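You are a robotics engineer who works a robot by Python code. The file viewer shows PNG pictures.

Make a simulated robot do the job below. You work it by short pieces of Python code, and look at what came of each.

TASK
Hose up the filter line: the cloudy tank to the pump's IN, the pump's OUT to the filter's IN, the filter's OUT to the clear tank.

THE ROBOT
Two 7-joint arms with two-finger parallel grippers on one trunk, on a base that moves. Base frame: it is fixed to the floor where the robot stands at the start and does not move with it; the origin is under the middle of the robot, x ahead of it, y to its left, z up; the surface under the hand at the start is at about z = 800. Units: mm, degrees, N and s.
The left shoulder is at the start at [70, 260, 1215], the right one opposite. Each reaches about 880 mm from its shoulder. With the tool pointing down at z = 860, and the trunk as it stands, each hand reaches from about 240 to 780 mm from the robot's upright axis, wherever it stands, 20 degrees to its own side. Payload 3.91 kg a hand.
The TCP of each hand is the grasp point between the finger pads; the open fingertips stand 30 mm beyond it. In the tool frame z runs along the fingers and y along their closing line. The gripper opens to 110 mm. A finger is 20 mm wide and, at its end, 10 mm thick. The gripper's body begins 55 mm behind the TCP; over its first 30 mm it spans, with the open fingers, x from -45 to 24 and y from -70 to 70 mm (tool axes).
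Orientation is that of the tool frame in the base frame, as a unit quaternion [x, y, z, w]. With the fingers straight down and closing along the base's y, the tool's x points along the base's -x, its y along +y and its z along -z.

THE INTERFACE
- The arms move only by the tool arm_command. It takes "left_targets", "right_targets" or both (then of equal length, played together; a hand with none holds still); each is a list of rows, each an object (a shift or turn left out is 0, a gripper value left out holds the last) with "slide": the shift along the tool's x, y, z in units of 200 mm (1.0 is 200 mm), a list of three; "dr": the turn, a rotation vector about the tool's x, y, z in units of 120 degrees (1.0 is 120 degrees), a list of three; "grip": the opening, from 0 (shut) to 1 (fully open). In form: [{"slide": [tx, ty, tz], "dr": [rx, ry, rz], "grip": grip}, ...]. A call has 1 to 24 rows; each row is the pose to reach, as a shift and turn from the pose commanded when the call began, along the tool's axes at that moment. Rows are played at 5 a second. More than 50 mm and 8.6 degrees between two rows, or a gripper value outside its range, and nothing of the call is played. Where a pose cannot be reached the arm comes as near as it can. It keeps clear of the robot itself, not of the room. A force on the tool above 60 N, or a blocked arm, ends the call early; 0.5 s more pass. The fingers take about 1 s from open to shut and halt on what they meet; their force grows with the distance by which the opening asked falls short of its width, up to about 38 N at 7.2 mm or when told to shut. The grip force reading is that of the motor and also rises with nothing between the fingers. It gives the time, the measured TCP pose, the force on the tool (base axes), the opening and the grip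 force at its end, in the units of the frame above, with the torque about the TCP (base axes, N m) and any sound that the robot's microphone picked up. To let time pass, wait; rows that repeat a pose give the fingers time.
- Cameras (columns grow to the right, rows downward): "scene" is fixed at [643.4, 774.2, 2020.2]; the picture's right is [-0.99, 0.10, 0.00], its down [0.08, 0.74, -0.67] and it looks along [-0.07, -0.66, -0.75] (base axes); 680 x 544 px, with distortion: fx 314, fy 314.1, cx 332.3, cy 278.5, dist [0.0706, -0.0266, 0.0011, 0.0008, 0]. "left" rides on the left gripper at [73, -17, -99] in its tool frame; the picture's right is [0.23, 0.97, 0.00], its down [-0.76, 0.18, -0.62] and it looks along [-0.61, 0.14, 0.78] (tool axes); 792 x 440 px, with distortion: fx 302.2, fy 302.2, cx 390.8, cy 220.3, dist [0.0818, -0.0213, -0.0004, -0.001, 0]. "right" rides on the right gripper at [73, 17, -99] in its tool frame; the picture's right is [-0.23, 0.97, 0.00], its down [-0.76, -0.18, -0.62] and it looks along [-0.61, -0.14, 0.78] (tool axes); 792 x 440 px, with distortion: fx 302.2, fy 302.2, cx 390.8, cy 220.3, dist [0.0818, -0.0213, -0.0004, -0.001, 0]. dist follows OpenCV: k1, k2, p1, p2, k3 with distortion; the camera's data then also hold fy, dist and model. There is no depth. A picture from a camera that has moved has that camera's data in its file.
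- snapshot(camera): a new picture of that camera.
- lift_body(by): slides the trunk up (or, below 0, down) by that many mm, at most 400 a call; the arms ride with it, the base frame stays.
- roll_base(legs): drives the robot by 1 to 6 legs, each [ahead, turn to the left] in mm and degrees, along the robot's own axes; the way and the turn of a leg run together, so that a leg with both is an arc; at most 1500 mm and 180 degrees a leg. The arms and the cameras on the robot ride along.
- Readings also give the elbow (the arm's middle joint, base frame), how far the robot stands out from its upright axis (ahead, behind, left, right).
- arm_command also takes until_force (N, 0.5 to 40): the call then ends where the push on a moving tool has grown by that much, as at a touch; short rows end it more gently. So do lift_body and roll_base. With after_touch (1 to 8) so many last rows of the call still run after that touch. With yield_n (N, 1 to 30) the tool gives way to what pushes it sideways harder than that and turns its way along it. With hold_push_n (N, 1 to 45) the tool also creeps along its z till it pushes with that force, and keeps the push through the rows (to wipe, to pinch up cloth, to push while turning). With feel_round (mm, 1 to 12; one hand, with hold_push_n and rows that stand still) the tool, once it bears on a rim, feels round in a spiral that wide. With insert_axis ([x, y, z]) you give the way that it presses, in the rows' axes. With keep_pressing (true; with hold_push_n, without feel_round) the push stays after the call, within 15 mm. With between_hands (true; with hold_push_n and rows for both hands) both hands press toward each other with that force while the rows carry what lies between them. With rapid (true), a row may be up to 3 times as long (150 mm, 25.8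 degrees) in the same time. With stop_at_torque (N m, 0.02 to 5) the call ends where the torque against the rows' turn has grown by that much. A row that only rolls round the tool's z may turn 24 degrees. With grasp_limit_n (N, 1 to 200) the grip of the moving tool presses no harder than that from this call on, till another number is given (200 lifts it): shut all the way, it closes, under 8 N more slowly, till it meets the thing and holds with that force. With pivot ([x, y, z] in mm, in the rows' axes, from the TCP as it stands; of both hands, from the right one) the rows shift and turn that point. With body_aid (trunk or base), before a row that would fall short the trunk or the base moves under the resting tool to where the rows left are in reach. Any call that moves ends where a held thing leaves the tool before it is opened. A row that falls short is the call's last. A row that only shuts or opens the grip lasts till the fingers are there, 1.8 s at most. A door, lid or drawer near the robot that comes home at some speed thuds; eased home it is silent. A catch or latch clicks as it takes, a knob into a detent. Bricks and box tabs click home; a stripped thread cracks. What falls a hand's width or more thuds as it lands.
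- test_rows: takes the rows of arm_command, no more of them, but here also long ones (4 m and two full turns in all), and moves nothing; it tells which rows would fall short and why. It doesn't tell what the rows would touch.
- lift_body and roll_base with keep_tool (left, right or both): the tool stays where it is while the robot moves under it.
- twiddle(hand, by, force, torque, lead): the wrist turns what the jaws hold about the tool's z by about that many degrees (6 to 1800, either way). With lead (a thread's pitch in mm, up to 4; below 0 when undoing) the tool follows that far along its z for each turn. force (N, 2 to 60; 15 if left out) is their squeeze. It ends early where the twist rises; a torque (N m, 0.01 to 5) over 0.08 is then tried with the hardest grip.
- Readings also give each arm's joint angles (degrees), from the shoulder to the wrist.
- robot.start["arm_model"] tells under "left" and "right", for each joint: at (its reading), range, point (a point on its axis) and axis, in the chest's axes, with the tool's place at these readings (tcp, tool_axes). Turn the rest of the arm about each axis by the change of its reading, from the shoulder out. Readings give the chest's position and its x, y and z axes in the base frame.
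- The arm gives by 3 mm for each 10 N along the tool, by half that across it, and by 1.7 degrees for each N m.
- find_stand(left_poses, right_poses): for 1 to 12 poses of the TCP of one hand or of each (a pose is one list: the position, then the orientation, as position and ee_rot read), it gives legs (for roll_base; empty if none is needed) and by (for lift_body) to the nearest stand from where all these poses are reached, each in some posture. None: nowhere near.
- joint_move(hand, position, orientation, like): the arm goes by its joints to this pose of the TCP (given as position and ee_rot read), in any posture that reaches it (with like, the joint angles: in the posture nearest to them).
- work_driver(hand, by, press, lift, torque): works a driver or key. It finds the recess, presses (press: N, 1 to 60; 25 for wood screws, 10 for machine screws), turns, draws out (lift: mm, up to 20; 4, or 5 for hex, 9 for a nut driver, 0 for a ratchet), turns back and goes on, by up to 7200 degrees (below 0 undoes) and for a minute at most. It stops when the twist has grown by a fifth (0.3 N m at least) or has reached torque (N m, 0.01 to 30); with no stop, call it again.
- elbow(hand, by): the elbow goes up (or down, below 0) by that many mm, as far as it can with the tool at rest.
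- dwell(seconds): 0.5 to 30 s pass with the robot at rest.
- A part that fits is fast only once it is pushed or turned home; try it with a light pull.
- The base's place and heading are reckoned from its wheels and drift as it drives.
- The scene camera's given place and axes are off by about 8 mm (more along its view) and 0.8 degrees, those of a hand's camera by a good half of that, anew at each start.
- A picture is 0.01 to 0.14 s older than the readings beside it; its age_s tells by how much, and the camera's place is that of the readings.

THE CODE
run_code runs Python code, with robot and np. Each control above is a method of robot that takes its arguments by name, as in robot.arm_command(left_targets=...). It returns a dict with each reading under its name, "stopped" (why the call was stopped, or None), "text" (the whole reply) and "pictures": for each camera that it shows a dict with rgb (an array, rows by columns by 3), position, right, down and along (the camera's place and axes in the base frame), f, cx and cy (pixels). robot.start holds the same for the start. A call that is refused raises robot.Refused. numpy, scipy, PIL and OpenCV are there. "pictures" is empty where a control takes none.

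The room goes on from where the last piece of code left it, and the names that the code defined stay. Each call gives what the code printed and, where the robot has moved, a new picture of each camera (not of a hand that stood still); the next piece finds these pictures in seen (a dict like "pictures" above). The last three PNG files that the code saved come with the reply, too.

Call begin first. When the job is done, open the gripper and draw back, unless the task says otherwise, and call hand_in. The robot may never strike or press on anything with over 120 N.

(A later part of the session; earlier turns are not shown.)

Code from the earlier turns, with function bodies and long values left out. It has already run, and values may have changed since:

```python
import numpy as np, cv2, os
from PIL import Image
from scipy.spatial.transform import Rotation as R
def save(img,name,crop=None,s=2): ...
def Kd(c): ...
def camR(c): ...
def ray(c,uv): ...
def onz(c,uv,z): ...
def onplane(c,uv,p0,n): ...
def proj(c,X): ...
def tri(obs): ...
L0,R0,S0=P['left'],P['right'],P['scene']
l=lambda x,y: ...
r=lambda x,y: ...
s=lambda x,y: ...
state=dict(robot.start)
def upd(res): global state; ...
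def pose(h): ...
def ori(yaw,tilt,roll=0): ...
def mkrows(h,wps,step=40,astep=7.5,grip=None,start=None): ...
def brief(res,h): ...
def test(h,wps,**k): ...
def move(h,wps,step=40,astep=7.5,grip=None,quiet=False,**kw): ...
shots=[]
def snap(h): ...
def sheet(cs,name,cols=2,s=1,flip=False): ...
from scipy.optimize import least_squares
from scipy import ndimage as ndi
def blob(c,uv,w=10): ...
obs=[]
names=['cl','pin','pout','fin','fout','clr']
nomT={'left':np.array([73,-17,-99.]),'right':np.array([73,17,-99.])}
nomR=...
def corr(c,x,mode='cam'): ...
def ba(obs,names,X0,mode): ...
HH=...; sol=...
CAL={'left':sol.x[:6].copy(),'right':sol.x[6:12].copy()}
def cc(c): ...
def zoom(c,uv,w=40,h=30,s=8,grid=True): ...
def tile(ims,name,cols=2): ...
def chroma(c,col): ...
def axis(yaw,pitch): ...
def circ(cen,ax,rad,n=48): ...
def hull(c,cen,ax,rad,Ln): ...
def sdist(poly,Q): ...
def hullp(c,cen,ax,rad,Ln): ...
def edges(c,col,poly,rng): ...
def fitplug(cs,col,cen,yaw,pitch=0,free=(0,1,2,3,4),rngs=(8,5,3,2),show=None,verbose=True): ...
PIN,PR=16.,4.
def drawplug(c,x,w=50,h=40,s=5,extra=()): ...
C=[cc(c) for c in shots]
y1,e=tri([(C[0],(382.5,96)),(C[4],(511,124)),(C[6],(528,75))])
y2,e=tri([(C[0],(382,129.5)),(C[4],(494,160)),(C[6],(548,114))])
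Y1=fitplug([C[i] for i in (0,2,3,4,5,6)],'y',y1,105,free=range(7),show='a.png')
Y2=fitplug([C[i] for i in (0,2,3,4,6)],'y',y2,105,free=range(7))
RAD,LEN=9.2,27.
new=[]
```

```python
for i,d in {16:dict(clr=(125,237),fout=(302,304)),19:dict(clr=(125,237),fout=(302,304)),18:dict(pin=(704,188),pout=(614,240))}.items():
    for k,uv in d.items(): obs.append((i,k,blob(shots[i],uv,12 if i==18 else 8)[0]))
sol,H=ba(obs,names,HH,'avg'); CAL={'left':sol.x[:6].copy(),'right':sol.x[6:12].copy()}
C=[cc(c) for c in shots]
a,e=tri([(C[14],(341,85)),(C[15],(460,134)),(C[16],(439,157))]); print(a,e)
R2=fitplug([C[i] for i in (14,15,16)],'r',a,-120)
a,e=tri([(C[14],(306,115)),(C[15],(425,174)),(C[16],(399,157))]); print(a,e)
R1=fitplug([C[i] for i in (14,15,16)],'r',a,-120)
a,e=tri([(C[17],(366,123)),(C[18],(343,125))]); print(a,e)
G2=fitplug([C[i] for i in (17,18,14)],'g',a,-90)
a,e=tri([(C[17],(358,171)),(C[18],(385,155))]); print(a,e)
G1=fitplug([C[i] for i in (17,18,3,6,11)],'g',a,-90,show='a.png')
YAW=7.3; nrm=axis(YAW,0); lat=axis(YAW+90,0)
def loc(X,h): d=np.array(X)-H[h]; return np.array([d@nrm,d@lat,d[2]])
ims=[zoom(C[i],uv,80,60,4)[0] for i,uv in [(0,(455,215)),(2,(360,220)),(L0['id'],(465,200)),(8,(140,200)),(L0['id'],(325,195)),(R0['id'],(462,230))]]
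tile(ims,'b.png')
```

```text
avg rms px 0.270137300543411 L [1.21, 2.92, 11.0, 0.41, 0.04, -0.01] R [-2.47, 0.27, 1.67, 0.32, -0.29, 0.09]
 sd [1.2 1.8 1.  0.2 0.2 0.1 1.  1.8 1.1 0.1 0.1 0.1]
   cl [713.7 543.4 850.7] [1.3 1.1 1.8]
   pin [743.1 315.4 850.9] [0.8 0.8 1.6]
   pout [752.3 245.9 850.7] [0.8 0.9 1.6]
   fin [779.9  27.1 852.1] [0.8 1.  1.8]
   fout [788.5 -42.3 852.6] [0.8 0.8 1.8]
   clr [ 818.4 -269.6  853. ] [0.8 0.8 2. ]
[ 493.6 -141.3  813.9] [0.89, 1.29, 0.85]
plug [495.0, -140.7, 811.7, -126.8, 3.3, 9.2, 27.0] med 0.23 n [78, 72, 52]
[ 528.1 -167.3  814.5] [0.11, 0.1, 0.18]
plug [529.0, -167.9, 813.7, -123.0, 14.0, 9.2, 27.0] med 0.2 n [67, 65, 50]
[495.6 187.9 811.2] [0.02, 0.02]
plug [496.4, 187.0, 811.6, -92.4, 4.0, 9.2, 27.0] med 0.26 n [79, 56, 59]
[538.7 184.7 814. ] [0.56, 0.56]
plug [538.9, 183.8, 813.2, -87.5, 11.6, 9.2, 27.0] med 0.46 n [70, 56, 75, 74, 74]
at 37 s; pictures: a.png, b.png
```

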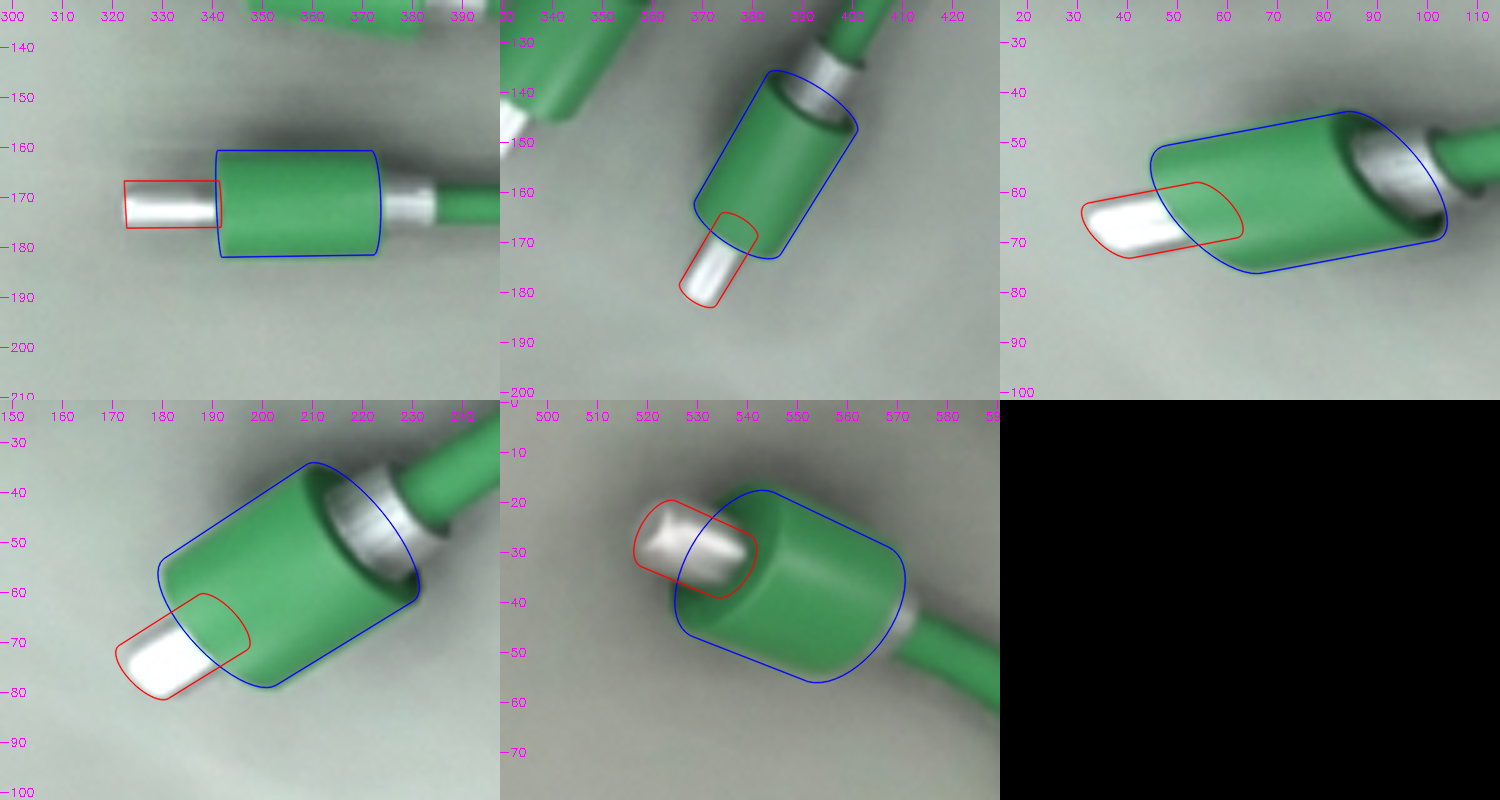

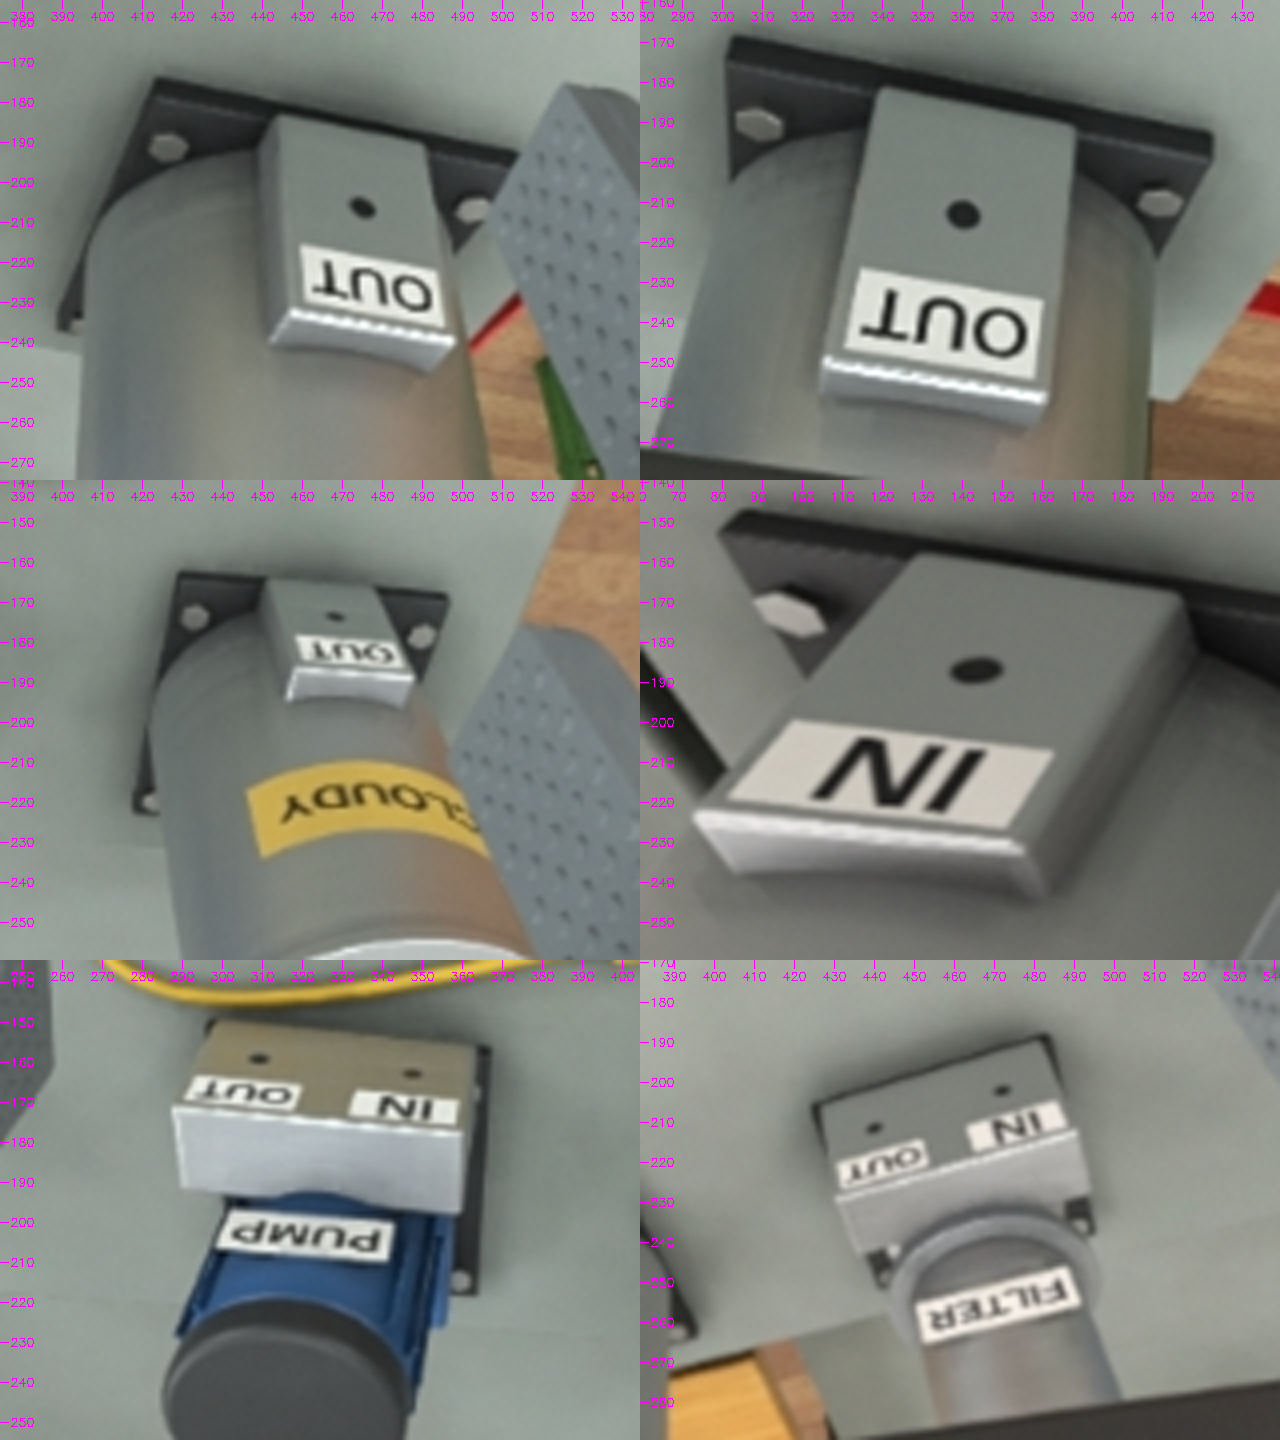

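```python
a=onplane(C[L0['id']],(473,188),H['cl'],nrm); print('tank block top',loc(a,'cl'), loc(onz(C[L0['id']],(472,193.5),a[2]),'cl'))
a=onplane(C[L0['id']],(288,171),H['pout'],nrm); print('pump block',loc(a,'pout'), loc(onz(C[L0['id']],(290,191),a[2]),'pout'))
a=onplane(C[2],(302,168),H['cl'],nrm); print('plate',loc(a,'cl'))
print('hole dia',[np.linalg.norm(onplane(C[2],(356,212.5),H['cl'],nrm)-onplane(C[2],(364.4,213.6),H['cl'],nrm))])
AM=robot.start['arm_model']
def fk(h,q,allp=False):
    m=AM[h]; Rr=np.eye(3); t=np.zeros(3); axs=[];pts=[]
    for i in range(7):
        ax=np.array(m['axis'][i]); ax=ax/np.linalg.norm(ax); p=np.array(m['point'][i])
        axs.append(Rr@ax); pts.append(Rr@p+t)
        Ri=R.from_rotvec(ax*np.radians(q[i]-m['at'][i])).as_matrix()
        t=t+Rr@(p-Ri@p); Rr=Rr@Ri
    pos=Rr@np.array(m['tcp'])+t; Rt=Rr@np.array(m['tool_axes']).T
    return (pos,Rt,np.array(axs),np.array(pts)) if allp else (pos,Rt)
for h in ('left','right'):
    p,Rt=fk(h,state[h+'_joint angles']); print(p+state['chest position'],state[h+'_position'],state['chest position'])
def ik(h,p,rr,q0,chest=None,iters=80):
    chest=np.array(state['chest position'] if chest is None else chest); lim=np.array(AM[h]['range']); q=np.array(q0,float); mid=lim.mean(1); half=(lim[:,1]-lim[:,0])/2
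    for it in range(iters):
        pos,Rt,axs,pts=fk(h,q,True)
        e=np.r_[(np.array(p)-chest-pos)/300,(rr*R.from_matrix(Rt).inv()).as_rotvec()]
        J=np.vstack([np.cross(axs,pos-pts).T/300,axs.T])
        u=(q-mid)/half; W=1/(1+20*u**8); Jw=J*W
        Jp=W[:,None]*J.T@np.linalg.inv(Jw@J.T+1e-4*np.eye(6))
        dq=Jp@e+(np.eye(7)-Jp@J)@(-0.15*u**7)*(it<iters-10)
        dq*=min(1,0.3/np.abs(dq).max()); q=np.clip(q+np.degrees(dq),lim[:,0],lim[:,1])
    return q,np.linalg.norm(e[:3])*300,np.degrees(np.linalg.norm(e[3:])),np.min(half-np.abs(q-mid))
def gpose(cen,yaw,pitch,tilt,cfg,d=21.,dl=0.):
    # tilt = angle of the fingers from the plug's normal
    rr=ori(yaw,tilt+pitch,0 if cfg=='A' else 180)
    return np.array(cen)-rr.apply([0,0,d])-axis(yaw,pitch)*dl,rr
plugs=dict(Y1=(Y1,'cl'),Y2=(Y2,'pin'),G1=(G1,'pout'),G2=(G2,'fin'),R1=(R1,'fout'),R2=(R2,'clr'))
seed={'left':[105,45,-118,100,-60,0,0],'right':[105,20,-118,90,-60,0,0]}
for n,(x,hn) in plugs.items():
  for h in ('left','right'):
    if h=='right' and n[0]=='Y': continue
    for cfg,tl in (('A',22),('B',35)):
        p,rr=gpose(H[hn]-nrm*13.5,YAW,0,tl,cfg); q0=list(seed[h]); q0[6]=150 if cfg=='A' else -25
        q,e1,e2,mg=ik(h,p,rr,q0)
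        s1=f'ins {q.round()} e{e1:.0f},{e2:.0f} m{mg:.0f}'
        for f_ in np.linspace(0,1,6)[1:]:
            p,rr=gpose((H[hn]-nrm*13.5)*(1-f_)+x[:3]*f_,YAW*(1-f_)+x[3]*f_,x[4]*f_,tl,cfg); q,e1,e2,mg=ik(h,p,rr,q,iters=30)
        print(n,h,cfg,s1,f'| pick {q.round()} e{e1:.0f},{e2:.0f} m{mg:.0f}')
```

```text
tank block top [-0.  -1.7 51.7] [11.5 -0.3 51.7]
pump block [ -0.  -25.2  49. ] [ 40.6 -26.2  49. ]
plate [ -0.  -69.1 -43.1]
hole dia [np.float64(8.775985927932696)]
[503.2 258.  959.9] [504.1, 257.8, 959.7] [-0.2, 0.6, 1214.6]
[ 480.6 -262.6  999.5] [481.5, -263.4, 999.6] [-0.2, 0.6, 1214.6]
Y1 left A ins [ 80.  42. -93.  41. -57.  -0.  97.] e0,0 m27 | pick [  49.   14.  -26.   51.   -0. -112.  119.] e0,0 m3
Y1 left B ins [ 74.  53. -89.  63. -41. -12. -78.] e0,0 m43 | pick [  82.  -13. -147.   19.  -80.   60.   52.] e197,35 m0
Y2 left A ins [ 80.  27. -90.  55. -63. -17. 122.] e0,0 m21 | pick [ 57.  13. -15.  35. -26. -99. 132.] e0,0 m16
Y2 left B ins [ 77.  34. -90.  73. -51. -31. -55.] e0,0 m33 | pick [  81.   -9. -147.   14.  -69.   62.   52.] e189,35 m0
G1 left A ins [ 80.  18. -88.  50. -65. -20. 125.] e0,0 m19 | pick [ 71.  42. -90.  90. -52.   9.  48.] e0,0 m32
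G1 left B ins [ 77.  26. -91.  69. -54. -34. -50.] e0,0 m30 | pick [  73.   45. -102.   88.  -32.   22. -132.] e0,0 m40
G1 right A ins [  86.  -22. -147.   22.  -15.   35.  172.] e168,25 m0 | pick [  75.  -23. -147.   15.  -77.   39.  172.] e293,56 m0
G1 right B ins [  74.  -23. -147.    2.  -29.   34.   13.] e161,44 m0 | pick [  57.  -23.  -54.   12.    5. -107.  -44.] e290,16 m0
G2 left A ins [  80.  -23. -147.    5.  -41.   43.  168.] e50,13 m0 | pick [  78.   -3. -147.   33.   84.  115.  -76.] e124,111 m0
G2 left B ins [ 69.  -7. -62.  35. -44. -54. -79.] e0,0 m16 | pick [  72.   47.  -97.   97.  -43.   13. -135.] e0,0 m37
G2 right A ins [  86.  -20. -147.   21.  -24.   39.  172.] e44,23 m0 | pick [  73.  -23. -147.   11.  -84.   34.  172.] e334,51 m0
G2 right B ins [  67.  -10.  -57.   32.  -38.  -49. -100.] e0,0 m13 | pick [  55.  -23.  -52.   14.    8. -110.  -39.] e283,21 m0
R1 left A ins [  81.  -23. -147.    5.  -31.   46.  170.] e50,22 m0 | pick [  81.  -19. -125.   37.  -36.   48.   46.] e0,0 m4
R1 left B ins [  70.  -23.  -38.    6.   -1.  -51. -129.] e17,1 m0 | pick [ 170.   -1.  -37.    2.  -84.    2. -172.] e1049,88 m0
R1 right A ins [  82.  -20. -147.   10.  -36.   40.  152.] e34,8 m0 | pick [  84.  -19. -147.   40.  -84.   41.  -98.] e27,5 m0
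R1 right B ins [ 76.  -1. -87.  40. -48. -27. -69.] e0,0 m22 | pick [  47.   -7.  -41.   51.    0. -115.  -33.] e74,22 m0
R2 left A ins [  81.  -23. -147.    3.  -17.   42.  171.] e183,31 m0 | pick [  80.  -14. -107.   51.  -59.   24.   33.] e0,0 m9
R2 left B ins [  88.  -20. -147.   19.   -0.   42.   63.] e186,70 m0 | pick [  82.  -11. -119.   53.  -38.   40. -138.] e0,0 m12
R2 right A ins [  83.    2. -144.   14.  -35.   38.  130.] e0,0 m3 | pick [  33.   -4.  -29.   84.    0. -115.  151.] e76,23 m0
R2 right B ins [ 78.  21. -90.  44. -44. -12. -80.] e0,0 m40 | pick [  85.  -21. -147.   45.  -84.   44.   91.] e23,5 m0
at 37 s; pictures: none, as the robot has not moved
```

```python
import time
def rod(ax,a):
    K=np.array([[0,-ax[2],ax[1]],[ax[2],0,-ax[0]],[-ax[1],ax[0],0]]); return np.eye(3)+np.sin(a)*K+(1-np.cos(a))*K@K
AX={h:np.array(AM[h]['axis'])/np.linalg.norm(AM[h]['axis'],axis=1)[:,None] for h in AM}
KK={h:np.array([[[0,-a[2],a[1]],[a[2],0,-a[0]],[-a[1],a[0],0]] for a in AX[h]]) for h in AM}
def fkb(h,Q):
    m=AM[h]; N=len(Q); Rr=np.tile(np.eye(3),(N,1,1)); t=np.zeros((N,3)); axs=[];pts=[]
    for i in range(7):
        p=np.array(m['point'][i]); axs.append(Rr@AX[h][i]); pts.append(Rr@p+t)
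        a=np.radians(Q[:,i]-m['at'][i])[:,None,None]; K=KK[h][i]; Ri=np.eye(3)+np.sin(a)*K+(1-np.cos(a))*(K@K)
        t=t+np.einsum('nij,nj->ni',Rr,p-Ri@p); Rr=Rr@Ri
    return Rr@np.array(m['tcp'])+t,Rr@np.array(m['tool_axes']).T,np.stack(axs,1),np.stack(pts,1)
rng_=np.random.default_rng(0)
def ikm(h,p,rr,chest=(0,0,1215),head=0,N=80,iters=60,Q0=None):
    lim=np.array(AM[h]['range']); mid=lim.mean(1); half=(lim[:,1]-lim[:,0])/2
    Rh=R.from_euler('z',-head,degrees=True); pt=Rh.apply(np.array(p)-np.array(chest)); Rt_=(Rh*rr).as_matrix()
    Q=mid+half*rng_.uniform(-.9,.9,(N,7)) if Q0 is None else np.array(Q0,float)
    for it in range(iters):
        pos,Rt,axs,pts=fkb(h,Q)
        e=np.c_[(pt-pos)/300,R.from_matrix(Rt_@Rt.transpose(0,2,1)).as_rotvec()]
        J=np.concatenate([np.cross(axs,pos[:,None]-pts)/300,axs],2).transpose(0,2,1)
        u=(Q-mid)/half; W=1/(1+20*u**8)
        Jp=(W[:,:,None]*J.transpose(0,2,1))@np.linalg.inv((J*W[:,None])@J.transpose(0,2,1)+1e-4*np.eye(6))
        dq=(Jp@e[...,None])[...,0]+((np.eye(7)-Jp@J)@(-0.15*u**7)[...,None])[...,0]*(it<iters-8)
        dq*=np.minimum(1,0.4/np.abs(dq).max(1))[:,None]; Q=np.clip(Q+np.degrees(dq),lim[:,0],lim[:,1])
    ok=(np.linalg.norm(e[:,:3],axis=1)*300<2)&(np.linalg.norm(e[:,3:],axis=1)<0.02)
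    mg=np.min(half-np.abs(Q-mid),1); out=[]
    for i in np.argsort(-mg):
        if ok[i] and all(np.abs(Q[i]-o[0]).max()>45 for o in out): out.append((Q[i],mg[i],Rh.inv().apply(pts[i,3])+chest))
    return out
t0=time.time()
for n,(x,hn) in plugs.items():
  for h in ('left','right'):
    if h=='right' and n[0]=='Y': continue
    for cfg,tl in (('A',20),('B',35)):
      for cz in (1215,1080):
        a=ikm(h,*gpose(H[hn]-nrm*13.5,YAW,0,tl,cfg),chest=(0,0,cz),N=30); b=ikm(h,*gpose(x[:3],x[3],x[4],tl,cfg),chest=(0,0,cz),N=30)
        fm=lambda o:' '.join(f'{q.round().astype(int).tolist()}m{m:.0f}' for q,m,e in o[:2]) or '-'
        print(n,h,cfg,cz,'ins',fm(a),'| pick',fm(b))
print(time.time()-t0)
```

```text
Y1 left A 1215 ins [54, 28, 12, 40, -52, -73, 32]m32 [83, 40, -100, 37, -56, 6, 99]m28 | pick [81, -4, 118, 28, 63, 50, -8]m19 [61, 1, -32, 15, 69, -94, 56]m13
Y1 left A 1080 ins [101, 42, -110, 45, -66, 11, 104]m18 [66, 25, 29, 44, -67, -98, 37]m17 | pick [96, -13, 113, 51, 66, 48, -20]m10
Y1 left B 1215 ins [77, 53, -96, 63, -39, -10, -75]m45 [55, 49, -46, 59, -53, -27, -99]m31 | pick [79, -8, 133, 31, 25, 72, 144]m14 [61, 1, -47, 13, 42, -100, -94]m11
Y1 left B 1080 ins [97, 56, -102, 70, -53, -8, -69]m31 [56, 14, 17, 69, 58, -93, 106]m22 | pick [96, -16, 126, 51, 38, 67, 145]m7 [77, -8, 131, 11, -78, 100, 44]m6
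Y2 left A 1215 ins [47, 6, 6, 62, -33, -89, 32]m26 [47, 1, -2, 63, 32, -89, -24]m24 | pick [61, 5, -21, 22, 46, -91, 68]m20 [55, 13, -13, 39, -19, -100, 125]m15
Y2 left A 1080 ins [101, 26, -109, 61, -68, 2, 134]m16 [54, 4, 1, 73, 2, -108, 2]m7 | pick [97, -1, 124, 34, 66, 53, -22]m18 [81, 14, -9, 9, -76, -102, 172]m0
Y2 left B 1215 ins [79, 34, -95, 73, -49, -29, -52]m35 [42, 18, -11, 73, -50, -71, -117]m34 | pick [62, 6, -36, 18, 15, -94, -77]m16 [77, -1, 141, 16, 16, 75, 130]m6
Y2 left B 1080 ins [98, 35, -103, 80, -61, -20, -40]m23 [51, 1, 18, 81, -60, -99, -133]m16 | pick [95, -8, 130, 40, 41, 67, 142]m15 [79, -3, 144, 4, -61, 91, 54]m2
G1 left A 1215 ins [55, 7, -9, 50, -59, -80, 68]m25 [47, -1, -7, 62, 11, -89, 2]m22 | pick [76, 41, -98, 91, -48, 9, 51]m36 [93, -14, 135, 86, 76, -5, 110]m8
G1 left A 1080 ins [101, 17, -108, 56, -69, 2, 138]m15 [56, 0, -4, 71, -2, -106, 12]m9 | pick [99, 43, -110, 102, -46, 18, 67]m37 [113, -15, 138, 98, 77, 8, 109]m7
G1 left B 1215 ins [45, 14, -20, 71, -44, -73, -113]m37 [79, 25, -95, 69, -52, -32, -47]m32 | pick [75, 45, -106, 88, -29, 23, -131]m41 [90, -2, 143, 78, 83, -2, -75]m1
G1 left B 1080 ins [99, 26, -105, 77, -63, -20, -33]m21 [51, 0, 7, 79, -56, -98, -125]m17 | pick [88, 50, -99, 100, -40, 24, -121]m44 [109, -3, 145, 94, 82, 9, -76]m2
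G1 right A 1215 ins - | pick -
G1 right A 1080 ins - | pick -
G1 right B 1215 ins - | pick -
G1 right B 1080 ins - | pick -
G2 left A 1215 ins [70, -19, -18, 11, -1, -65, 34]m4 | pick [82, 40, -107, 101, -49, 3, 56]m35 [97, -20, 136, 98, 70, -4, 101]m3
G2 left A 1080 ins [79, -14, -18, 23, -39, -81, 67]m9 [74, -23, -14, 27, 35, -84, -1]m0 | pick [100, 43, -107, 110, -56, 13, 68]m28 [117, -21, 138, 109, 71, 9, 100]m2
G2 left B 1215 ins [65, -6, -55, 39, -38, -60, -89]m17 | pick [76, 46, -104, 97, -38, 14, -133]m39 [93, -9, 139, 91, 80, -2, -84]m4
G2 left B 1080 ins [73, -8, -37, 44, -59, -75, -82]m15 [90, -8, -85, 36, -69, -30, -45]m15 | pick [90, 51, -99, 108, -48, 19, -120]m36 [113, -9, 141, 105, 80, 10, -85]m4
G2 right A 1215 ins - | pick -
G2 right A 1080 ins [79, -20, -14, 18, -22, -78, 39]m3 | pick -
G2 right B 1215 ins [66, -10, -53, 34, -36, -51, -104]m13 | pick -
G2 right B 1080 ins [83, -9, -62, 35, -63, -44, -75]m14 | pick -
R1 left A 1215 ins - | pick [81, -20, -125, 38, -37, 46, 46]m3
R1 left A 1080 ins - | pick [95, -14, -111, 52, -49, 44, 48]m9
R1 left B 1215 ins - | pick [77, -15, -133, 36, -9, 59, -118]m8
R1 left B 1080 ins [74, -17, -37, 32, -32, -74, -104]m6 | pick [91, -8, -113, 54, -32, 52, -126]m15
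R1 right A 1215 ins [67, -14, -17, 19, -15, -66, 28]m9 | pick [87, -16, -146, 46, -83, 37, -93]m1
R1 right A 1080 ins [79, -11, -14, 22, -45, -77, 54]m12 | pick [107, -14, -145, 66, -81, 47, -88]m2
R1 right B 1215 ins [70, 0, -66, 41, -47, -41, -87]m23 [50, -22, -4, 47, 32, -60, 156]m1 | pick [79, -23, 147, 30, 61, 90, -158]m0
R1 right B 1080 ins [94, 0, -99, 49, -60, -15, -50]m23 [68, -4, -27, 50, -58, -72, -104]m19 | pick -
R2 left A 1215 ins - | pick [81, -15, -108, 51, -60, 22, 34]m8
R2 left A 1080 ins - | pick [97, -11, -105, 66, -60, 30, 47]m12
R2 left B 1215 ins - | pick [81, -10, -119, 53, -38, 40, -138]m13
R2 left B 1080 ins - | pick [95, -5, -109, 67, -45, 40, -130]m18
R2 right A 1215 ins [64, 0, 6, 26, 6, -71, -16]m23 | pick [92, -3, -130, 74, -74, 22, -69]m10
R2 right A 1080 ins [77, 7, -2, 24, -47, -79, 34]m22 [71, -2, 2, 37, 28, -88, -35]m21 | pick [111, -2, -130, 86, -73, 35, -65]m11
R2 right B 1215 ins [81, 21, -100, 45, -41, -8, -73]m43 [61, 17, -35, 43, -47, -43, -121]m37 | pick -
R2 right B 1080 ins [94, 24, -98, 53, -55, -7, -68]m29 [62, -7, 9, 57, 44, -81, 125]m16 | pick [107, -19, -147, 68, -82, 54, 98]m0
6.006358623504639
at 37 s; pictures: none, as the robot has not moved
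```

```python
def toolcam(h):
    x=CAL[h]; Rm=nomR[h].as_matrix(); d={k:shots[0 if h=='left' else 1][k] for k in ('f','fy','cx','cy','dist')}
    d['position']=nomT[h]+Rm@x[:3]; M=Rm@R.from_rotvec(np.radians(x[3:6])).as_matrix(); d['right'],d['down'],d['along']=M.T; return d
TC={h:toolcam(h) for h in CAL}
ims=[]
for h,i in (('left',17),('right',10)):
    for sy in (-55,55):
        out=np.array([[10,sy,-30],[10,sy,30],[-10,sy,30],[-10,sy,-30]],float)
        pts=np.vstack([np.linspace(out[j],out[j+1],10) for j in range(3)])
        uv=proj(TC[h],pts); a,(x0,y0,s_)=zoom(shots[i],proj(TC[h],[0,sy,15]),70,55,5)
        cv2.polylines(a,[((uv-[x0,y0]+.5)*s_).astype(np.int32)],False,(255,0,0),1); ims.append(a)
tile(ims,'a.png')
print('edge',[onz(C[15],p,802) for p in [(76,92),(250,55),(490,2)]],[onz(C[18],p,802) for p in [(179,10),(186,130)]])
print('left edge',[onz(C[L0['id']],p,802) for p in [(587,2),(520,165)]])
```

```text
edge [array([ 453.6, -427.2,  802. ]), array([ 433.3, -291.5,  802. ]), array([ 412.8, -126.5,  802. ])] [array([372.8, 195. , 802. ]), array([386. ,  98.2, 802. ])]
left edge [array([436.1, 621.1, 802. ]), array([695.8, 658.2, 802. ])]
at 37 s; pictures: a.png
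```

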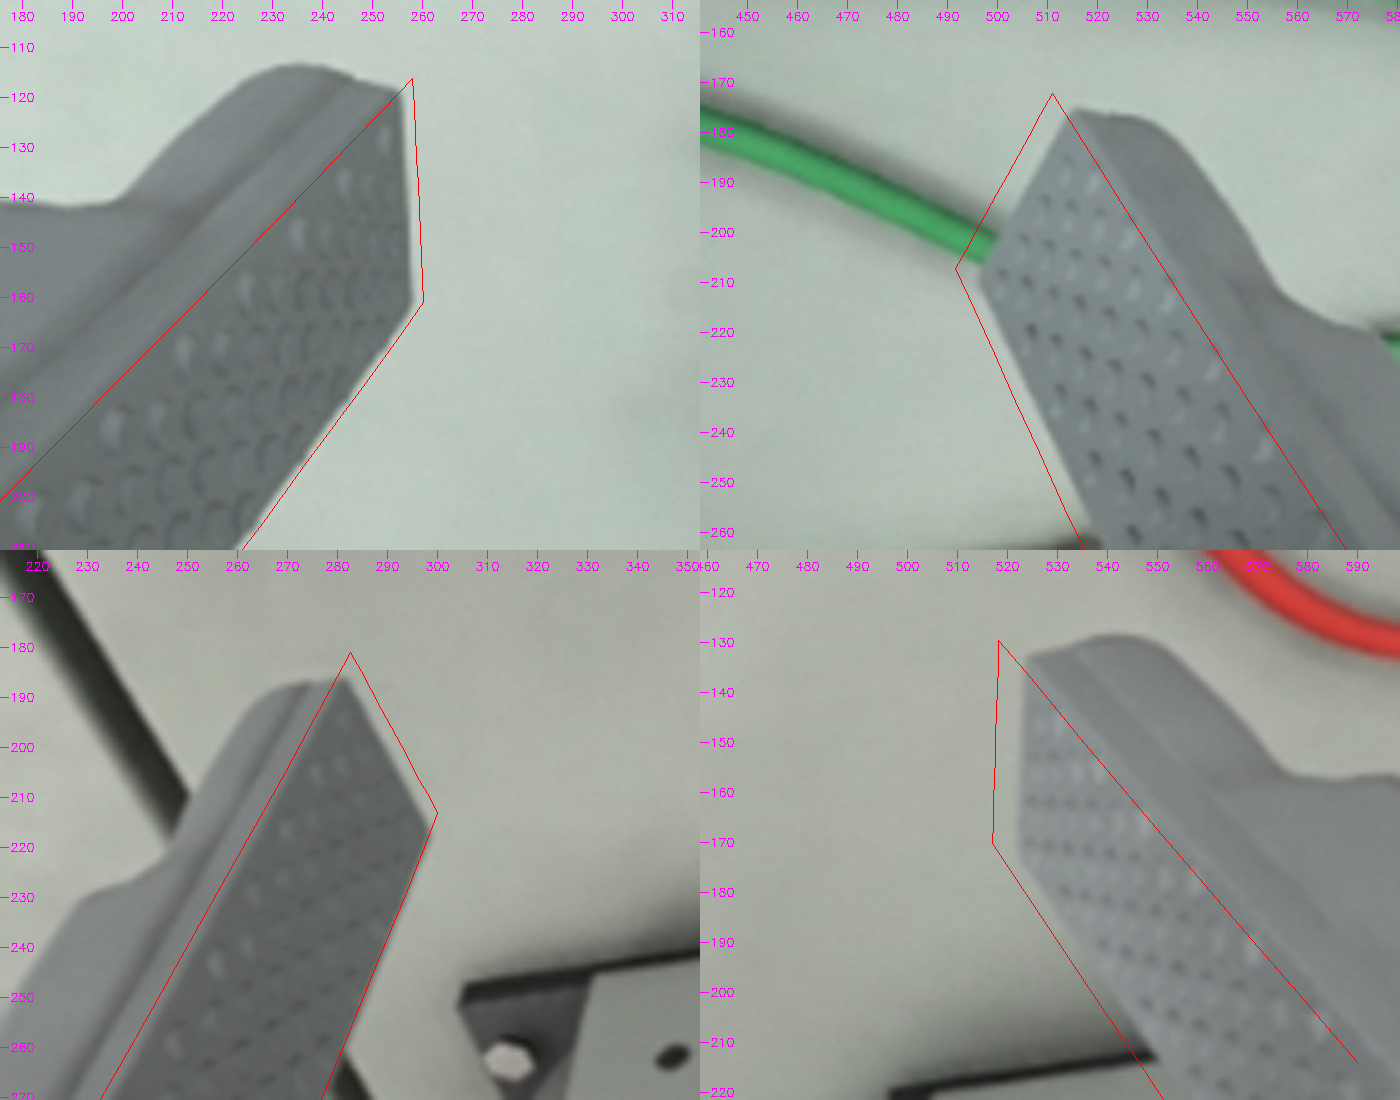

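```python
FT={'left':[((256,118.5),1,-1),((258,162),-1,-1),((516,175),1,1),((496.5,210),-1,1)],'right':[((282,186),1,-1),((298.5,216.5),-1,-1),((524,132.5),1,1),((522,173.5),-1,1)]}
def tcam(h,x):
    Rm=nomR[h].as_matrix(); d={k:shots[0 if h=='left' else 1][k] for k in ('f','fy','cx','cy','dist')}
    d['position']=nomT[h]+Rm@x[:3]; M=Rm@R.from_rotvec(np.radians(x[3:6])).as_matrix(); d['right'],d['down'],d['along']=M.T; return d
def ba2(obs):
    def f(x):
        res=[]; c_={}
        for i,k,q in obs:
            if i not in c_: c_[i]=corr(shots[i],x[:6] if shots[i]['hand']=='left' else x[6:12],'avg')
            j=names.index(k); res+=list((proj(c_[i],x[12+3*j:15+3*j])-q)/0.5)
        for h,xx in (('left',x[:6]),('right',x[6:12])):
            t=tcam(h,xx)
            for uv,sx,sy in FT[h]: res+=list((proj(t,[sx*x[-3],sy*x[-2],x[-1]])-uv)/0.7)
        res+=list(x[:12]/np.array([4,4,8,.5,.5,.5]*2))+list((x[-3:]-[10,55,30])/[.5,.5,1.])
        return np.array(res)
    s=least_squares(f,np.r_[CAL['left'],CAL['right'],np.concatenate([H[n] for n in names]),10,55,30],loss='soft_l1')
    sd=np.sqrt(np.diag(np.linalg.inv(s.jac.T@s.jac)))
    print('rms',0.5*np.sqrt(np.mean(s.fun[:2*len(obs)]**2)),'L',s.x[:6].round(2).tolist(),'R',s.x[6:12].round(2).tolist(),'finger',s.x[-3:]); print(sd[:12])
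    out={n:s.x[12+3*j:15+3*j] for j,n in enumerate(names)}
    for j,n in enumerate(names): print('  ',n,out[n],sd[12+3*j:15+3*j])
    return s,out
sol,H=ba2(obs); CAL={'left':sol.x[:6].copy(),'right':sol.x[6:12].copy()}; TC={h:tcam(h,CAL[h]) for h in CAL}
C=[cc(c) for c in shots]
R1=fitplug([C[i] for i in (14,15,16)],'r',R1[:3],R1[3],R1[4],rngs=(4,2))
R2=fitplug([C[i] for i in (14,15,16)],'r',R2[:3],R2[3],R2[4],rngs=(4,2))
G1=fitplug([C[i] for i in (17,18,3,6,11)],'g',G1[:3],G1[3],G1[4],rngs=(4,2))
G2=fitplug([C[i] for i in (17,18,14)],'g',G2[:3],G2[3],G2[4],rngs=(4,2))
Y1=fitplug([C[i] for i in (0,2,3,4,5,6)],'y',Y1[:3],Y1[3],Y1[4],rngs=(4,2))
Y2=fitplug([C[i] for i in (0,2,3,4,6)],'y',Y2[:3],Y2[3],Y2[4],rngs=(4,2))
fm=lambda o:' '.join(f'{q.round().astype(int).tolist()}m{m:.0f}' for q,m,e in o[:3]) or '-'
for n,x,h in (('R1',R1,'right'),('R2',R2,'right'),('Y1',Y1,'left'),('Y2',Y2,'left')):
    for tl in (0,10,20):
        print(n,tl,fm(ikm(h,*gpose(x[:3],x[3],0,tl,'B'),N=40)))
for p,yw,h in (((660,-60,812),7,'right'),((680,-280,812),7,'right'),((600,520,812),15,'left'),((620,300,812),15,'left')):
    for tl in (0,15,40): print(p,tl,fm(ikm(h,*gpose(p,yw,0,tl,'B'),N=40)))
```

```text
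rms 0.2881443121344893 L [0.34, 2.34, 11.78, 0.44, 0.07, 0.04] R [-3.26, -1.18, 2.46, 0.26, -0.28, 0.13] finger [ 9.8 55.9 29. ]
[0.3 0.8 0.6 0.1 0.1 0.1 0.3 0.8 0.6 0.1 0.1 0.1]
   cl [713.8 542.7 849.9] [0.9 0.7 1. ]
   pin [743.3 314.8 849.8] [0.6 0.5 0.9]
   pout [752.2 245.1 849.6] [0.5 0.5 0.9]
   fin [779.9  26.5 850.8] [0.6 0.5 1. ]
   fout [788.7 -42.9 851.2] [0.5 0.4 1. ]
   clr [ 818.3 -270.2  851.6] [0.6 0.4 1. ]
plug [529.0, -168.5, 811.6, -122.2, 12.2, 9.2, 27.0] med 0.22 n [67, 65, 51]
plug [494.9, -141.3, 809.6, -126.6, 3.6, 9.2, 27.0] med 0.24 n [77, 72, 52]
plug [538.8, 182.7, 811.6, -87.5, 12.3, 9.2, 27.0] med 0.35 n [70, 55, 74, 73, 74]
plug [496.4, 186.4, 810.7, -93.8, 6.7, 9.2, 27.0] med 0.19 n [79, 56, 59]
plug [630.4, 395.4, 812.7, 115.3, 11.0, 9.2, 27.0] med 0.24 n [55, 88, 59, 83, 64, 93]
plug [671.3, 408.5, 810.8, 109.9, 2.3, 9.2, 27.0] med 0.25 n [53, 53, 51, 63, 87]
R1 0 [89, 20, -114, 91, -66, -1, 103]m18
R1 10 [91, 10, -121, 82, -70, 8, 104]m14
R1 20 [92, 1, -128, 71, -74, 18, 101]m10
R2 0 [89, 17, -114, 98, -66, -4, 116]m18
R2 10 [91, 9, -120, 89, -69, 6, 116]m15
R2 20 [92, 0, -127, 78, -73, 18, 113]m11
Y1 0 [90, -2, 124, 56, 61, 18, 147]m21 [86, 31, -113, 53, -67, 12, 51]m17 [41, 9, 11, 68, -2, -109, -77]m6
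Y1 10 [90, -6, 126, 54, 54, 28, 149]m17 [87, 22, -121, 44, -72, 14, 51]m12 [42, 12, -1, 64, 0, -110, -72]m5
Y1 20 [88, -8, 128, 51, 47, 40, 149]m15 [83, 10, -132, 27, -78, 21, 46]m6 [58, 6, -30, 26, 78, -102, -134]m6
Y2 0 [59, 18, 9, 29, -59, -89, -31]m25 [58, 7, 2, 33, 55, -93, -132]m22 [83, 16, -131, 21, -64, 36, 36]m16
Y2 10 [61, 6, -6, 26, 56, -89, -128]m24 [64, 17, -7, 22, -58, -85, -24]m20 [85, 5, 135, 29, 53, 44, 150]m12
Y2 20 [60, 6, -19, 24, 47, -92, -114]m22 [65, 14, -17, 20, -50, -88, -27]m18 [84, 2, 137, 27, 45, 54, 147]m10
(660, -60, 812) 0 [64, -10, -13, 21, -61, -82, -111]m13 [84, -16, -140, 24, -59, 39, -43]m7 [81, -17, 137, 14, 63, 44, 72]m6
(660, -60, 812) 15 [83, 2, -106, 57, -63, -8, -41]m21 [48, -8, -12, 56, -64, -88, -108]m15 [44, -16, -24, 58, 59, -90, 143]m7
(660, -60, 812) 40 [50, 14, -61, 82, -46, -64, -81]m37 [25, -16, -21, 83, 44, -66, 150]m7
(680, -280, 812) 0 [60, -4, -3, 31, 66, -91, 112]m18 [61, 8, 2, 28, -68, -88, -127]m16 [84, 8, -120, 27, -69, 24, -72]m15
(680, -280, 812) 15 [82, 27, -101, 63, -60, -7, -61]m24 [44, -2, -6, 63, 61, -94, 118]m21 [45, 4, 14, 61, -68, -92, -134]m16
(680, -280, 812) 40 [71, 41, -96, 88, -33, -34, -68]m51 [37, 30, -31, 86, -49, -52, -106]m35 [28, -14, 21, 89, 14, -74, 138]m9
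(600, 520, 812) 0 [85, 40, -114, 45, -67, 16, -65]m17 [86, 12, 117, 44, 68, 15, 44]m16 [51, 23, 34, 41, -73, -104, -130]m11
(600, 520, 812) 15 [79, 54, -98, 71, -59, -8, -59]m25 [84, 1, 108, 70, 63, -12, 34]m21 [36, 16, 10, 72, 54, -99, 126]m16
(600, 520, 812) 40 [58, 66, -82, 92, -31, -34, -68]m52 [25, 56, -27, 91, -45, -43, -88]m39 [32, -6, 46, 93, 24, -76, 122]m17
(620, 300, 812) 0 [87, 26, -113, 64, -67, 8, -34]m17 [90, -16, 121, 66, 62, 12, 52]m7 [39, -2, 18, 73, -33, -114, -148]m1
(620, 300, 812) 15 [84, 33, -106, 82, -63, -16, -27]m21 [32, -2, 17, 86, -45, -105, -138]m10 [36, 12, -27, 82, 66, -108, 152]m7
(620, 300, 812) 40 [21, 22, -17, 101, -31, -79, -114]m36 [72, 40, -97, 99, -55, -54, -29]m29 [42, 36, -48, 98, -62, -67, -58]m22
at 37 s; pictures: none, as the robot has not moved
```

```python
TZ=800.
def settle(s=0.5): return upd(robot.dwell(seconds=s))
def go(h,p,rr,via=(),step=40,astep=7.5,grip=None,fix=True,**kw):
    res=move(h,list(via)+[(p,rr)],step,astep,grip,quiet=True,**kw)
    if res['stopped']: brief(res,h); return res
    res=settle(); p1,r1=pose(h)
    if fix and (1.5<np.linalg.norm(p1-p)<10 or 0.6<np.degrees((r1.inv()*rr).magnitude())<4):
        res=move(h,[(p,rr)],quiet=True,**kw)
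        if res['stopped']: brief(res,h); return res
        res=settle(); p1,r1=pose(h)
    print(h,'t',res['t'],'at',p1,'err',p1-p,round(np.degrees((r1.inv()*rr).magnitude()),2),'F',res[h+'_ft_force'],'w',res[h+'_grip_width'],'q',np.round(res[h+'_joint angles']).astype(int).tolist(),'elb',res[h+'_elbow'])
    return res
def grip(h,mm,n=1,**kw):
    res=upd(robot.arm_command(**{h+'_targets':[{'grip':mm/110}]*n},**kw)); brief(res,h); return res
def graspB(x,tilt,clear=1.5,dl=1.5):
    # tilt from the vertical; the pad's crossing of the plug axis is centred dl behind the body's middle
    rr=ori(x[3],tilt,180); a=np.radians(tilt); ax=axis(x[3],x[4]); u=axis(x[3],0)
    low=30*np.cos(a)+10*np.sin(a); z=TZ+clear+low
    best=None
    for s in np.arange(-40,10,0.25):
        p=np.array([x[0],x[1],z])+u*s; t=np.linspace(-30,30,241)
        q=rr.inv().apply(x[:3]+np.outer(t,ax)-p); m=(np.abs(q[:,0])<=10)&(q[:,2]<=30)
        if m.any():
            e=abs(t[m].mean()+dl)
            if best is None or e<best[0]: best=(e,p,t[m].min(),t[m].max())
    print('pad on axis from',best[2],'to',best[3],'plug centre in tool',rr.inv().apply(x[:3]-best[1]))
    return best[1],rr
p,rr=graspB(R1,5)
test('right',[(p+[0,0,70],rr),(p,rr),(p+[0,0,30],rr),(np.array([600,-170,860]),ori(-60,8,180)),(np.array([660,-70,850]),ori(7,12,180))])
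go('right',p+[0,0,50],rr,grip=34/110)
c=snap('right'); x=fitplug([cc(c)],'r',R1[:3],R1[3],R1[4],free=(0,1,3),show='a.png'); print(R1)
x2=fitplug([cc(c)],'r',R1[:3],R1[3],R1[4])
```

```text
pad on axis from -11.5 to 8.5 plug centre in tool [ 1.4 -0.  20.8]
every row is in reach
right t 40.2 at [ 530.6 -165.2  884.3] err [-0.1  0.6  2. ] 0.24 F [0.2, -0.2, 0.4] w 33.4 q [99, 15, -121, 92, -65, 10, 108] elb [441.6, -331.8, 1255.5]
plug [529.1, -168.1, 811.6, -121.6, 12.2, 9.2, 27.0] med 0.26 n [97]
[ 529.  -168.5  811.6 -122.2   12.2    9.2   27. ]
plug [528.3, -169.0, 814.9, -122.0, 15.5, 9.2, 27.0] med 0.01 n [98]
at 40 s; pictures: scene, right, a.png
```

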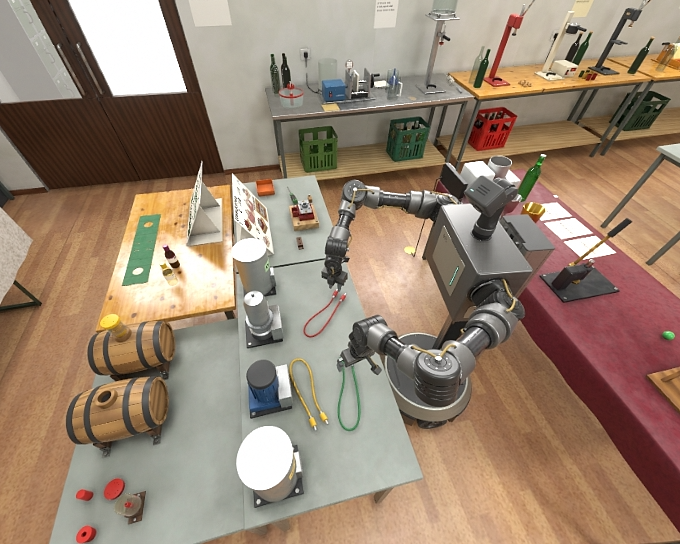

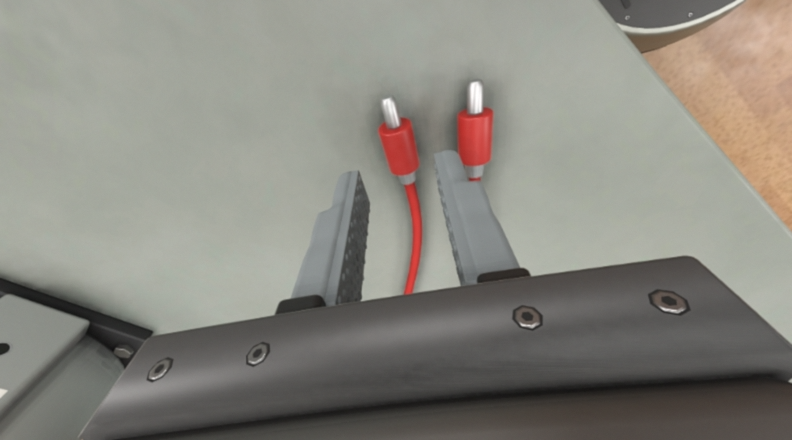

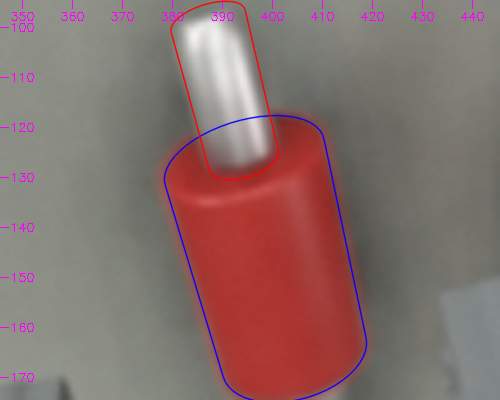

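```python
cR_a=c
p,rr=graspB(x,5,clear=2)
go('right',p+[0,0,15],rr); cR_b=snap('right')
go('right',p,rr,step=5,until_force=6); cR_c=snap('right')
xx=fitplug([cc(k) for k in (cR_a,cR_b,cR_c,shots[14],shots[15],shots[16])],'r',x[:3],x[3],x[4],free=range(7),rngs=(4,2),show='a.png')
grip('right',0); settle(); brief(state,'right')
```

```text
pad on axis from -11.5 to 8.25 plug centre in tool [ 1.6 -0.  21.3]
right t 42.7 at [ 529.8 -164.4  848.2] err [-1.1  0.7  0.4] 0.62 F [0.4, 0.7, -0.4] w 33.4 q [96, 14, -124, 90, -62, 7, 108] elb [444.2, -321.7, 1237.1]
right t 44.6 at [ 531.2 -165.4  832.4] err [ 0.3 -0.3 -0.4] 0.27 F [-0.1, -0.3, 0.0] w 33.4 q [95, 13, -124, 88, -62, 7, 107] elb [444.8, -319.4, 1219.6]
plug [528.6, -168.5, 812.0, -121.8, 13.4, 9.4, 27.3] med 0.25 n [97, 115, 124, 66, 66, 51]
right t 45.1 pos [531.4, -165.4, 832.3] F [0.2, 0.0, -0.3] T [0.0, 0.02, -0.01] w 17.5 gf 38.8 stop None
    ["right joints allow a turn about the tool's z of: [70.0, -290.0]"]
right t 45.6 pos [531.4, -165.4, 832.3] F [0.1, -0.7, 0.5] T [0.01, 0.01, 0.01] w 17.5 gf 37.9 stop None
at 46 s; pictures: scene, right, a.png
```

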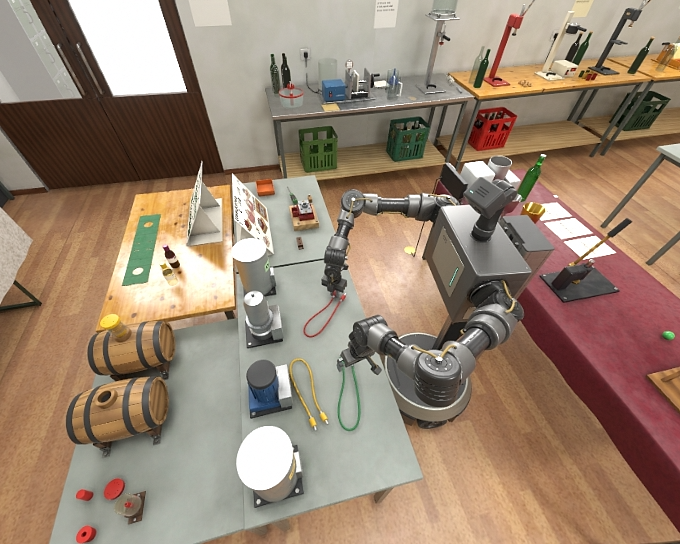

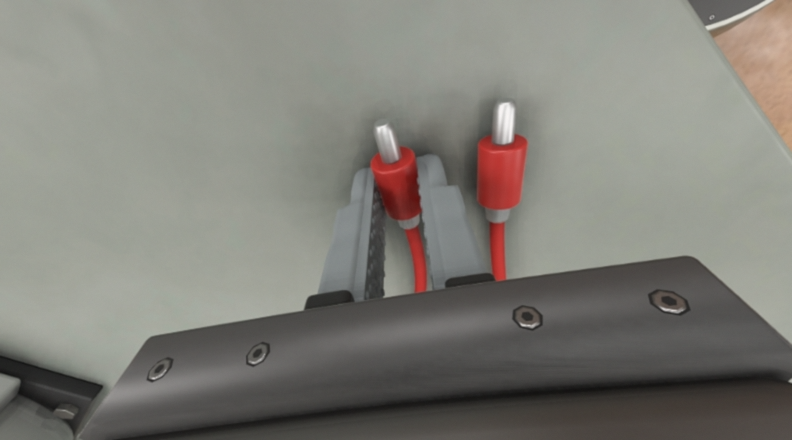

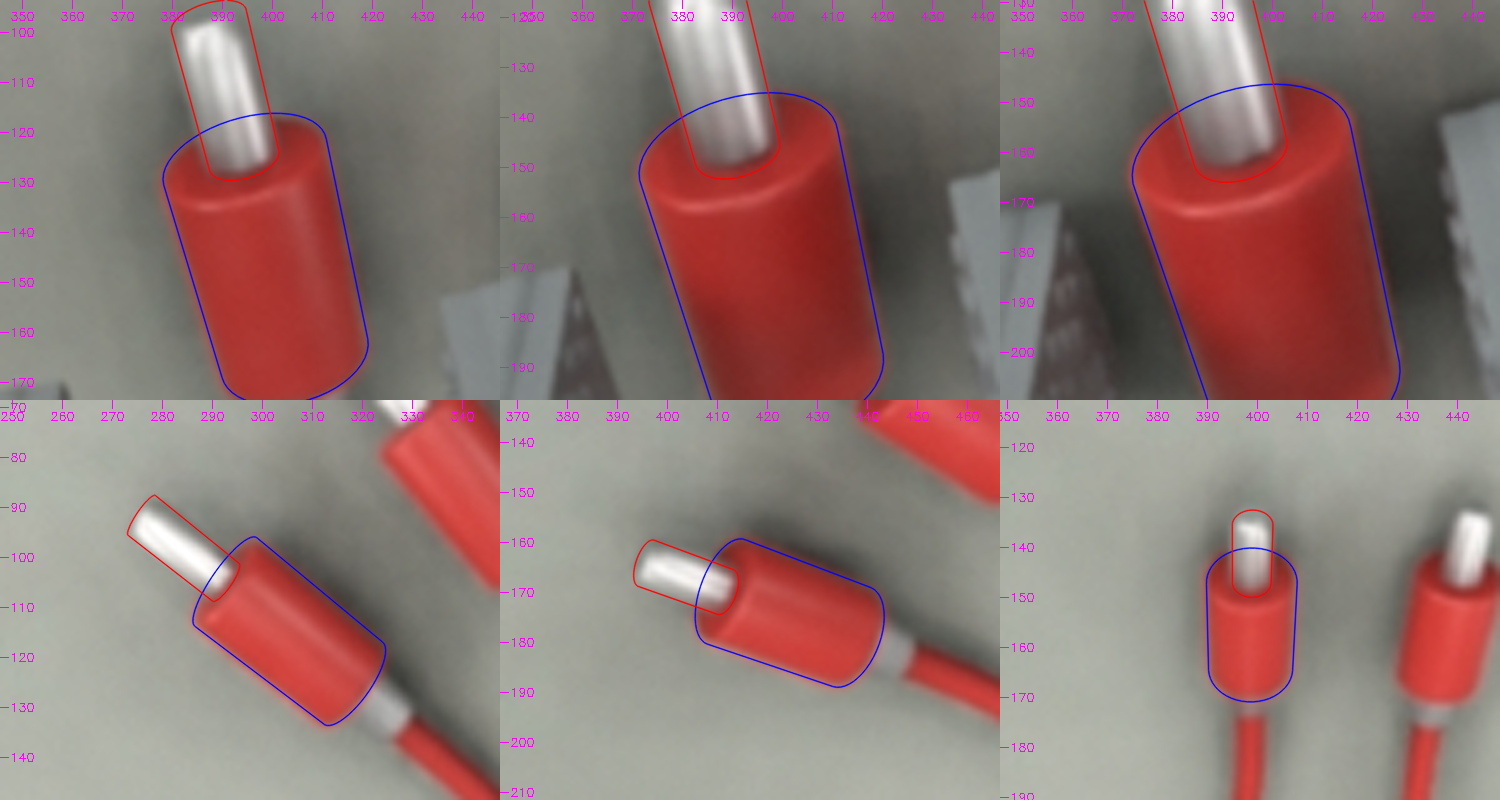

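```python
RAD,LEN=9.4,27.3
p0,r0=pose('right')
go('right',np.array([620,-200,865.]),ori(-65,8,180),via=[(p0+[0,0,25],r0)],step=15,astep=4,fix=False)
def scene(name='s.png',crop=(250,240,420,470),s=5):
    c=snap('scene'); save(c,name,crop,s); return c
scene()
```

```text
right t 50.1 at [ 620.7 -200.   864.6] err [ 0.7  0.  -0.4] 0.32 F [-0.1, -0.1, -0.4] w 17.5 q [97, 10, -128, 72, -61, 11, 39] elb [447.8, -304.1, 1242.7]
at 50 s; pictures: scene, right, s.png
```

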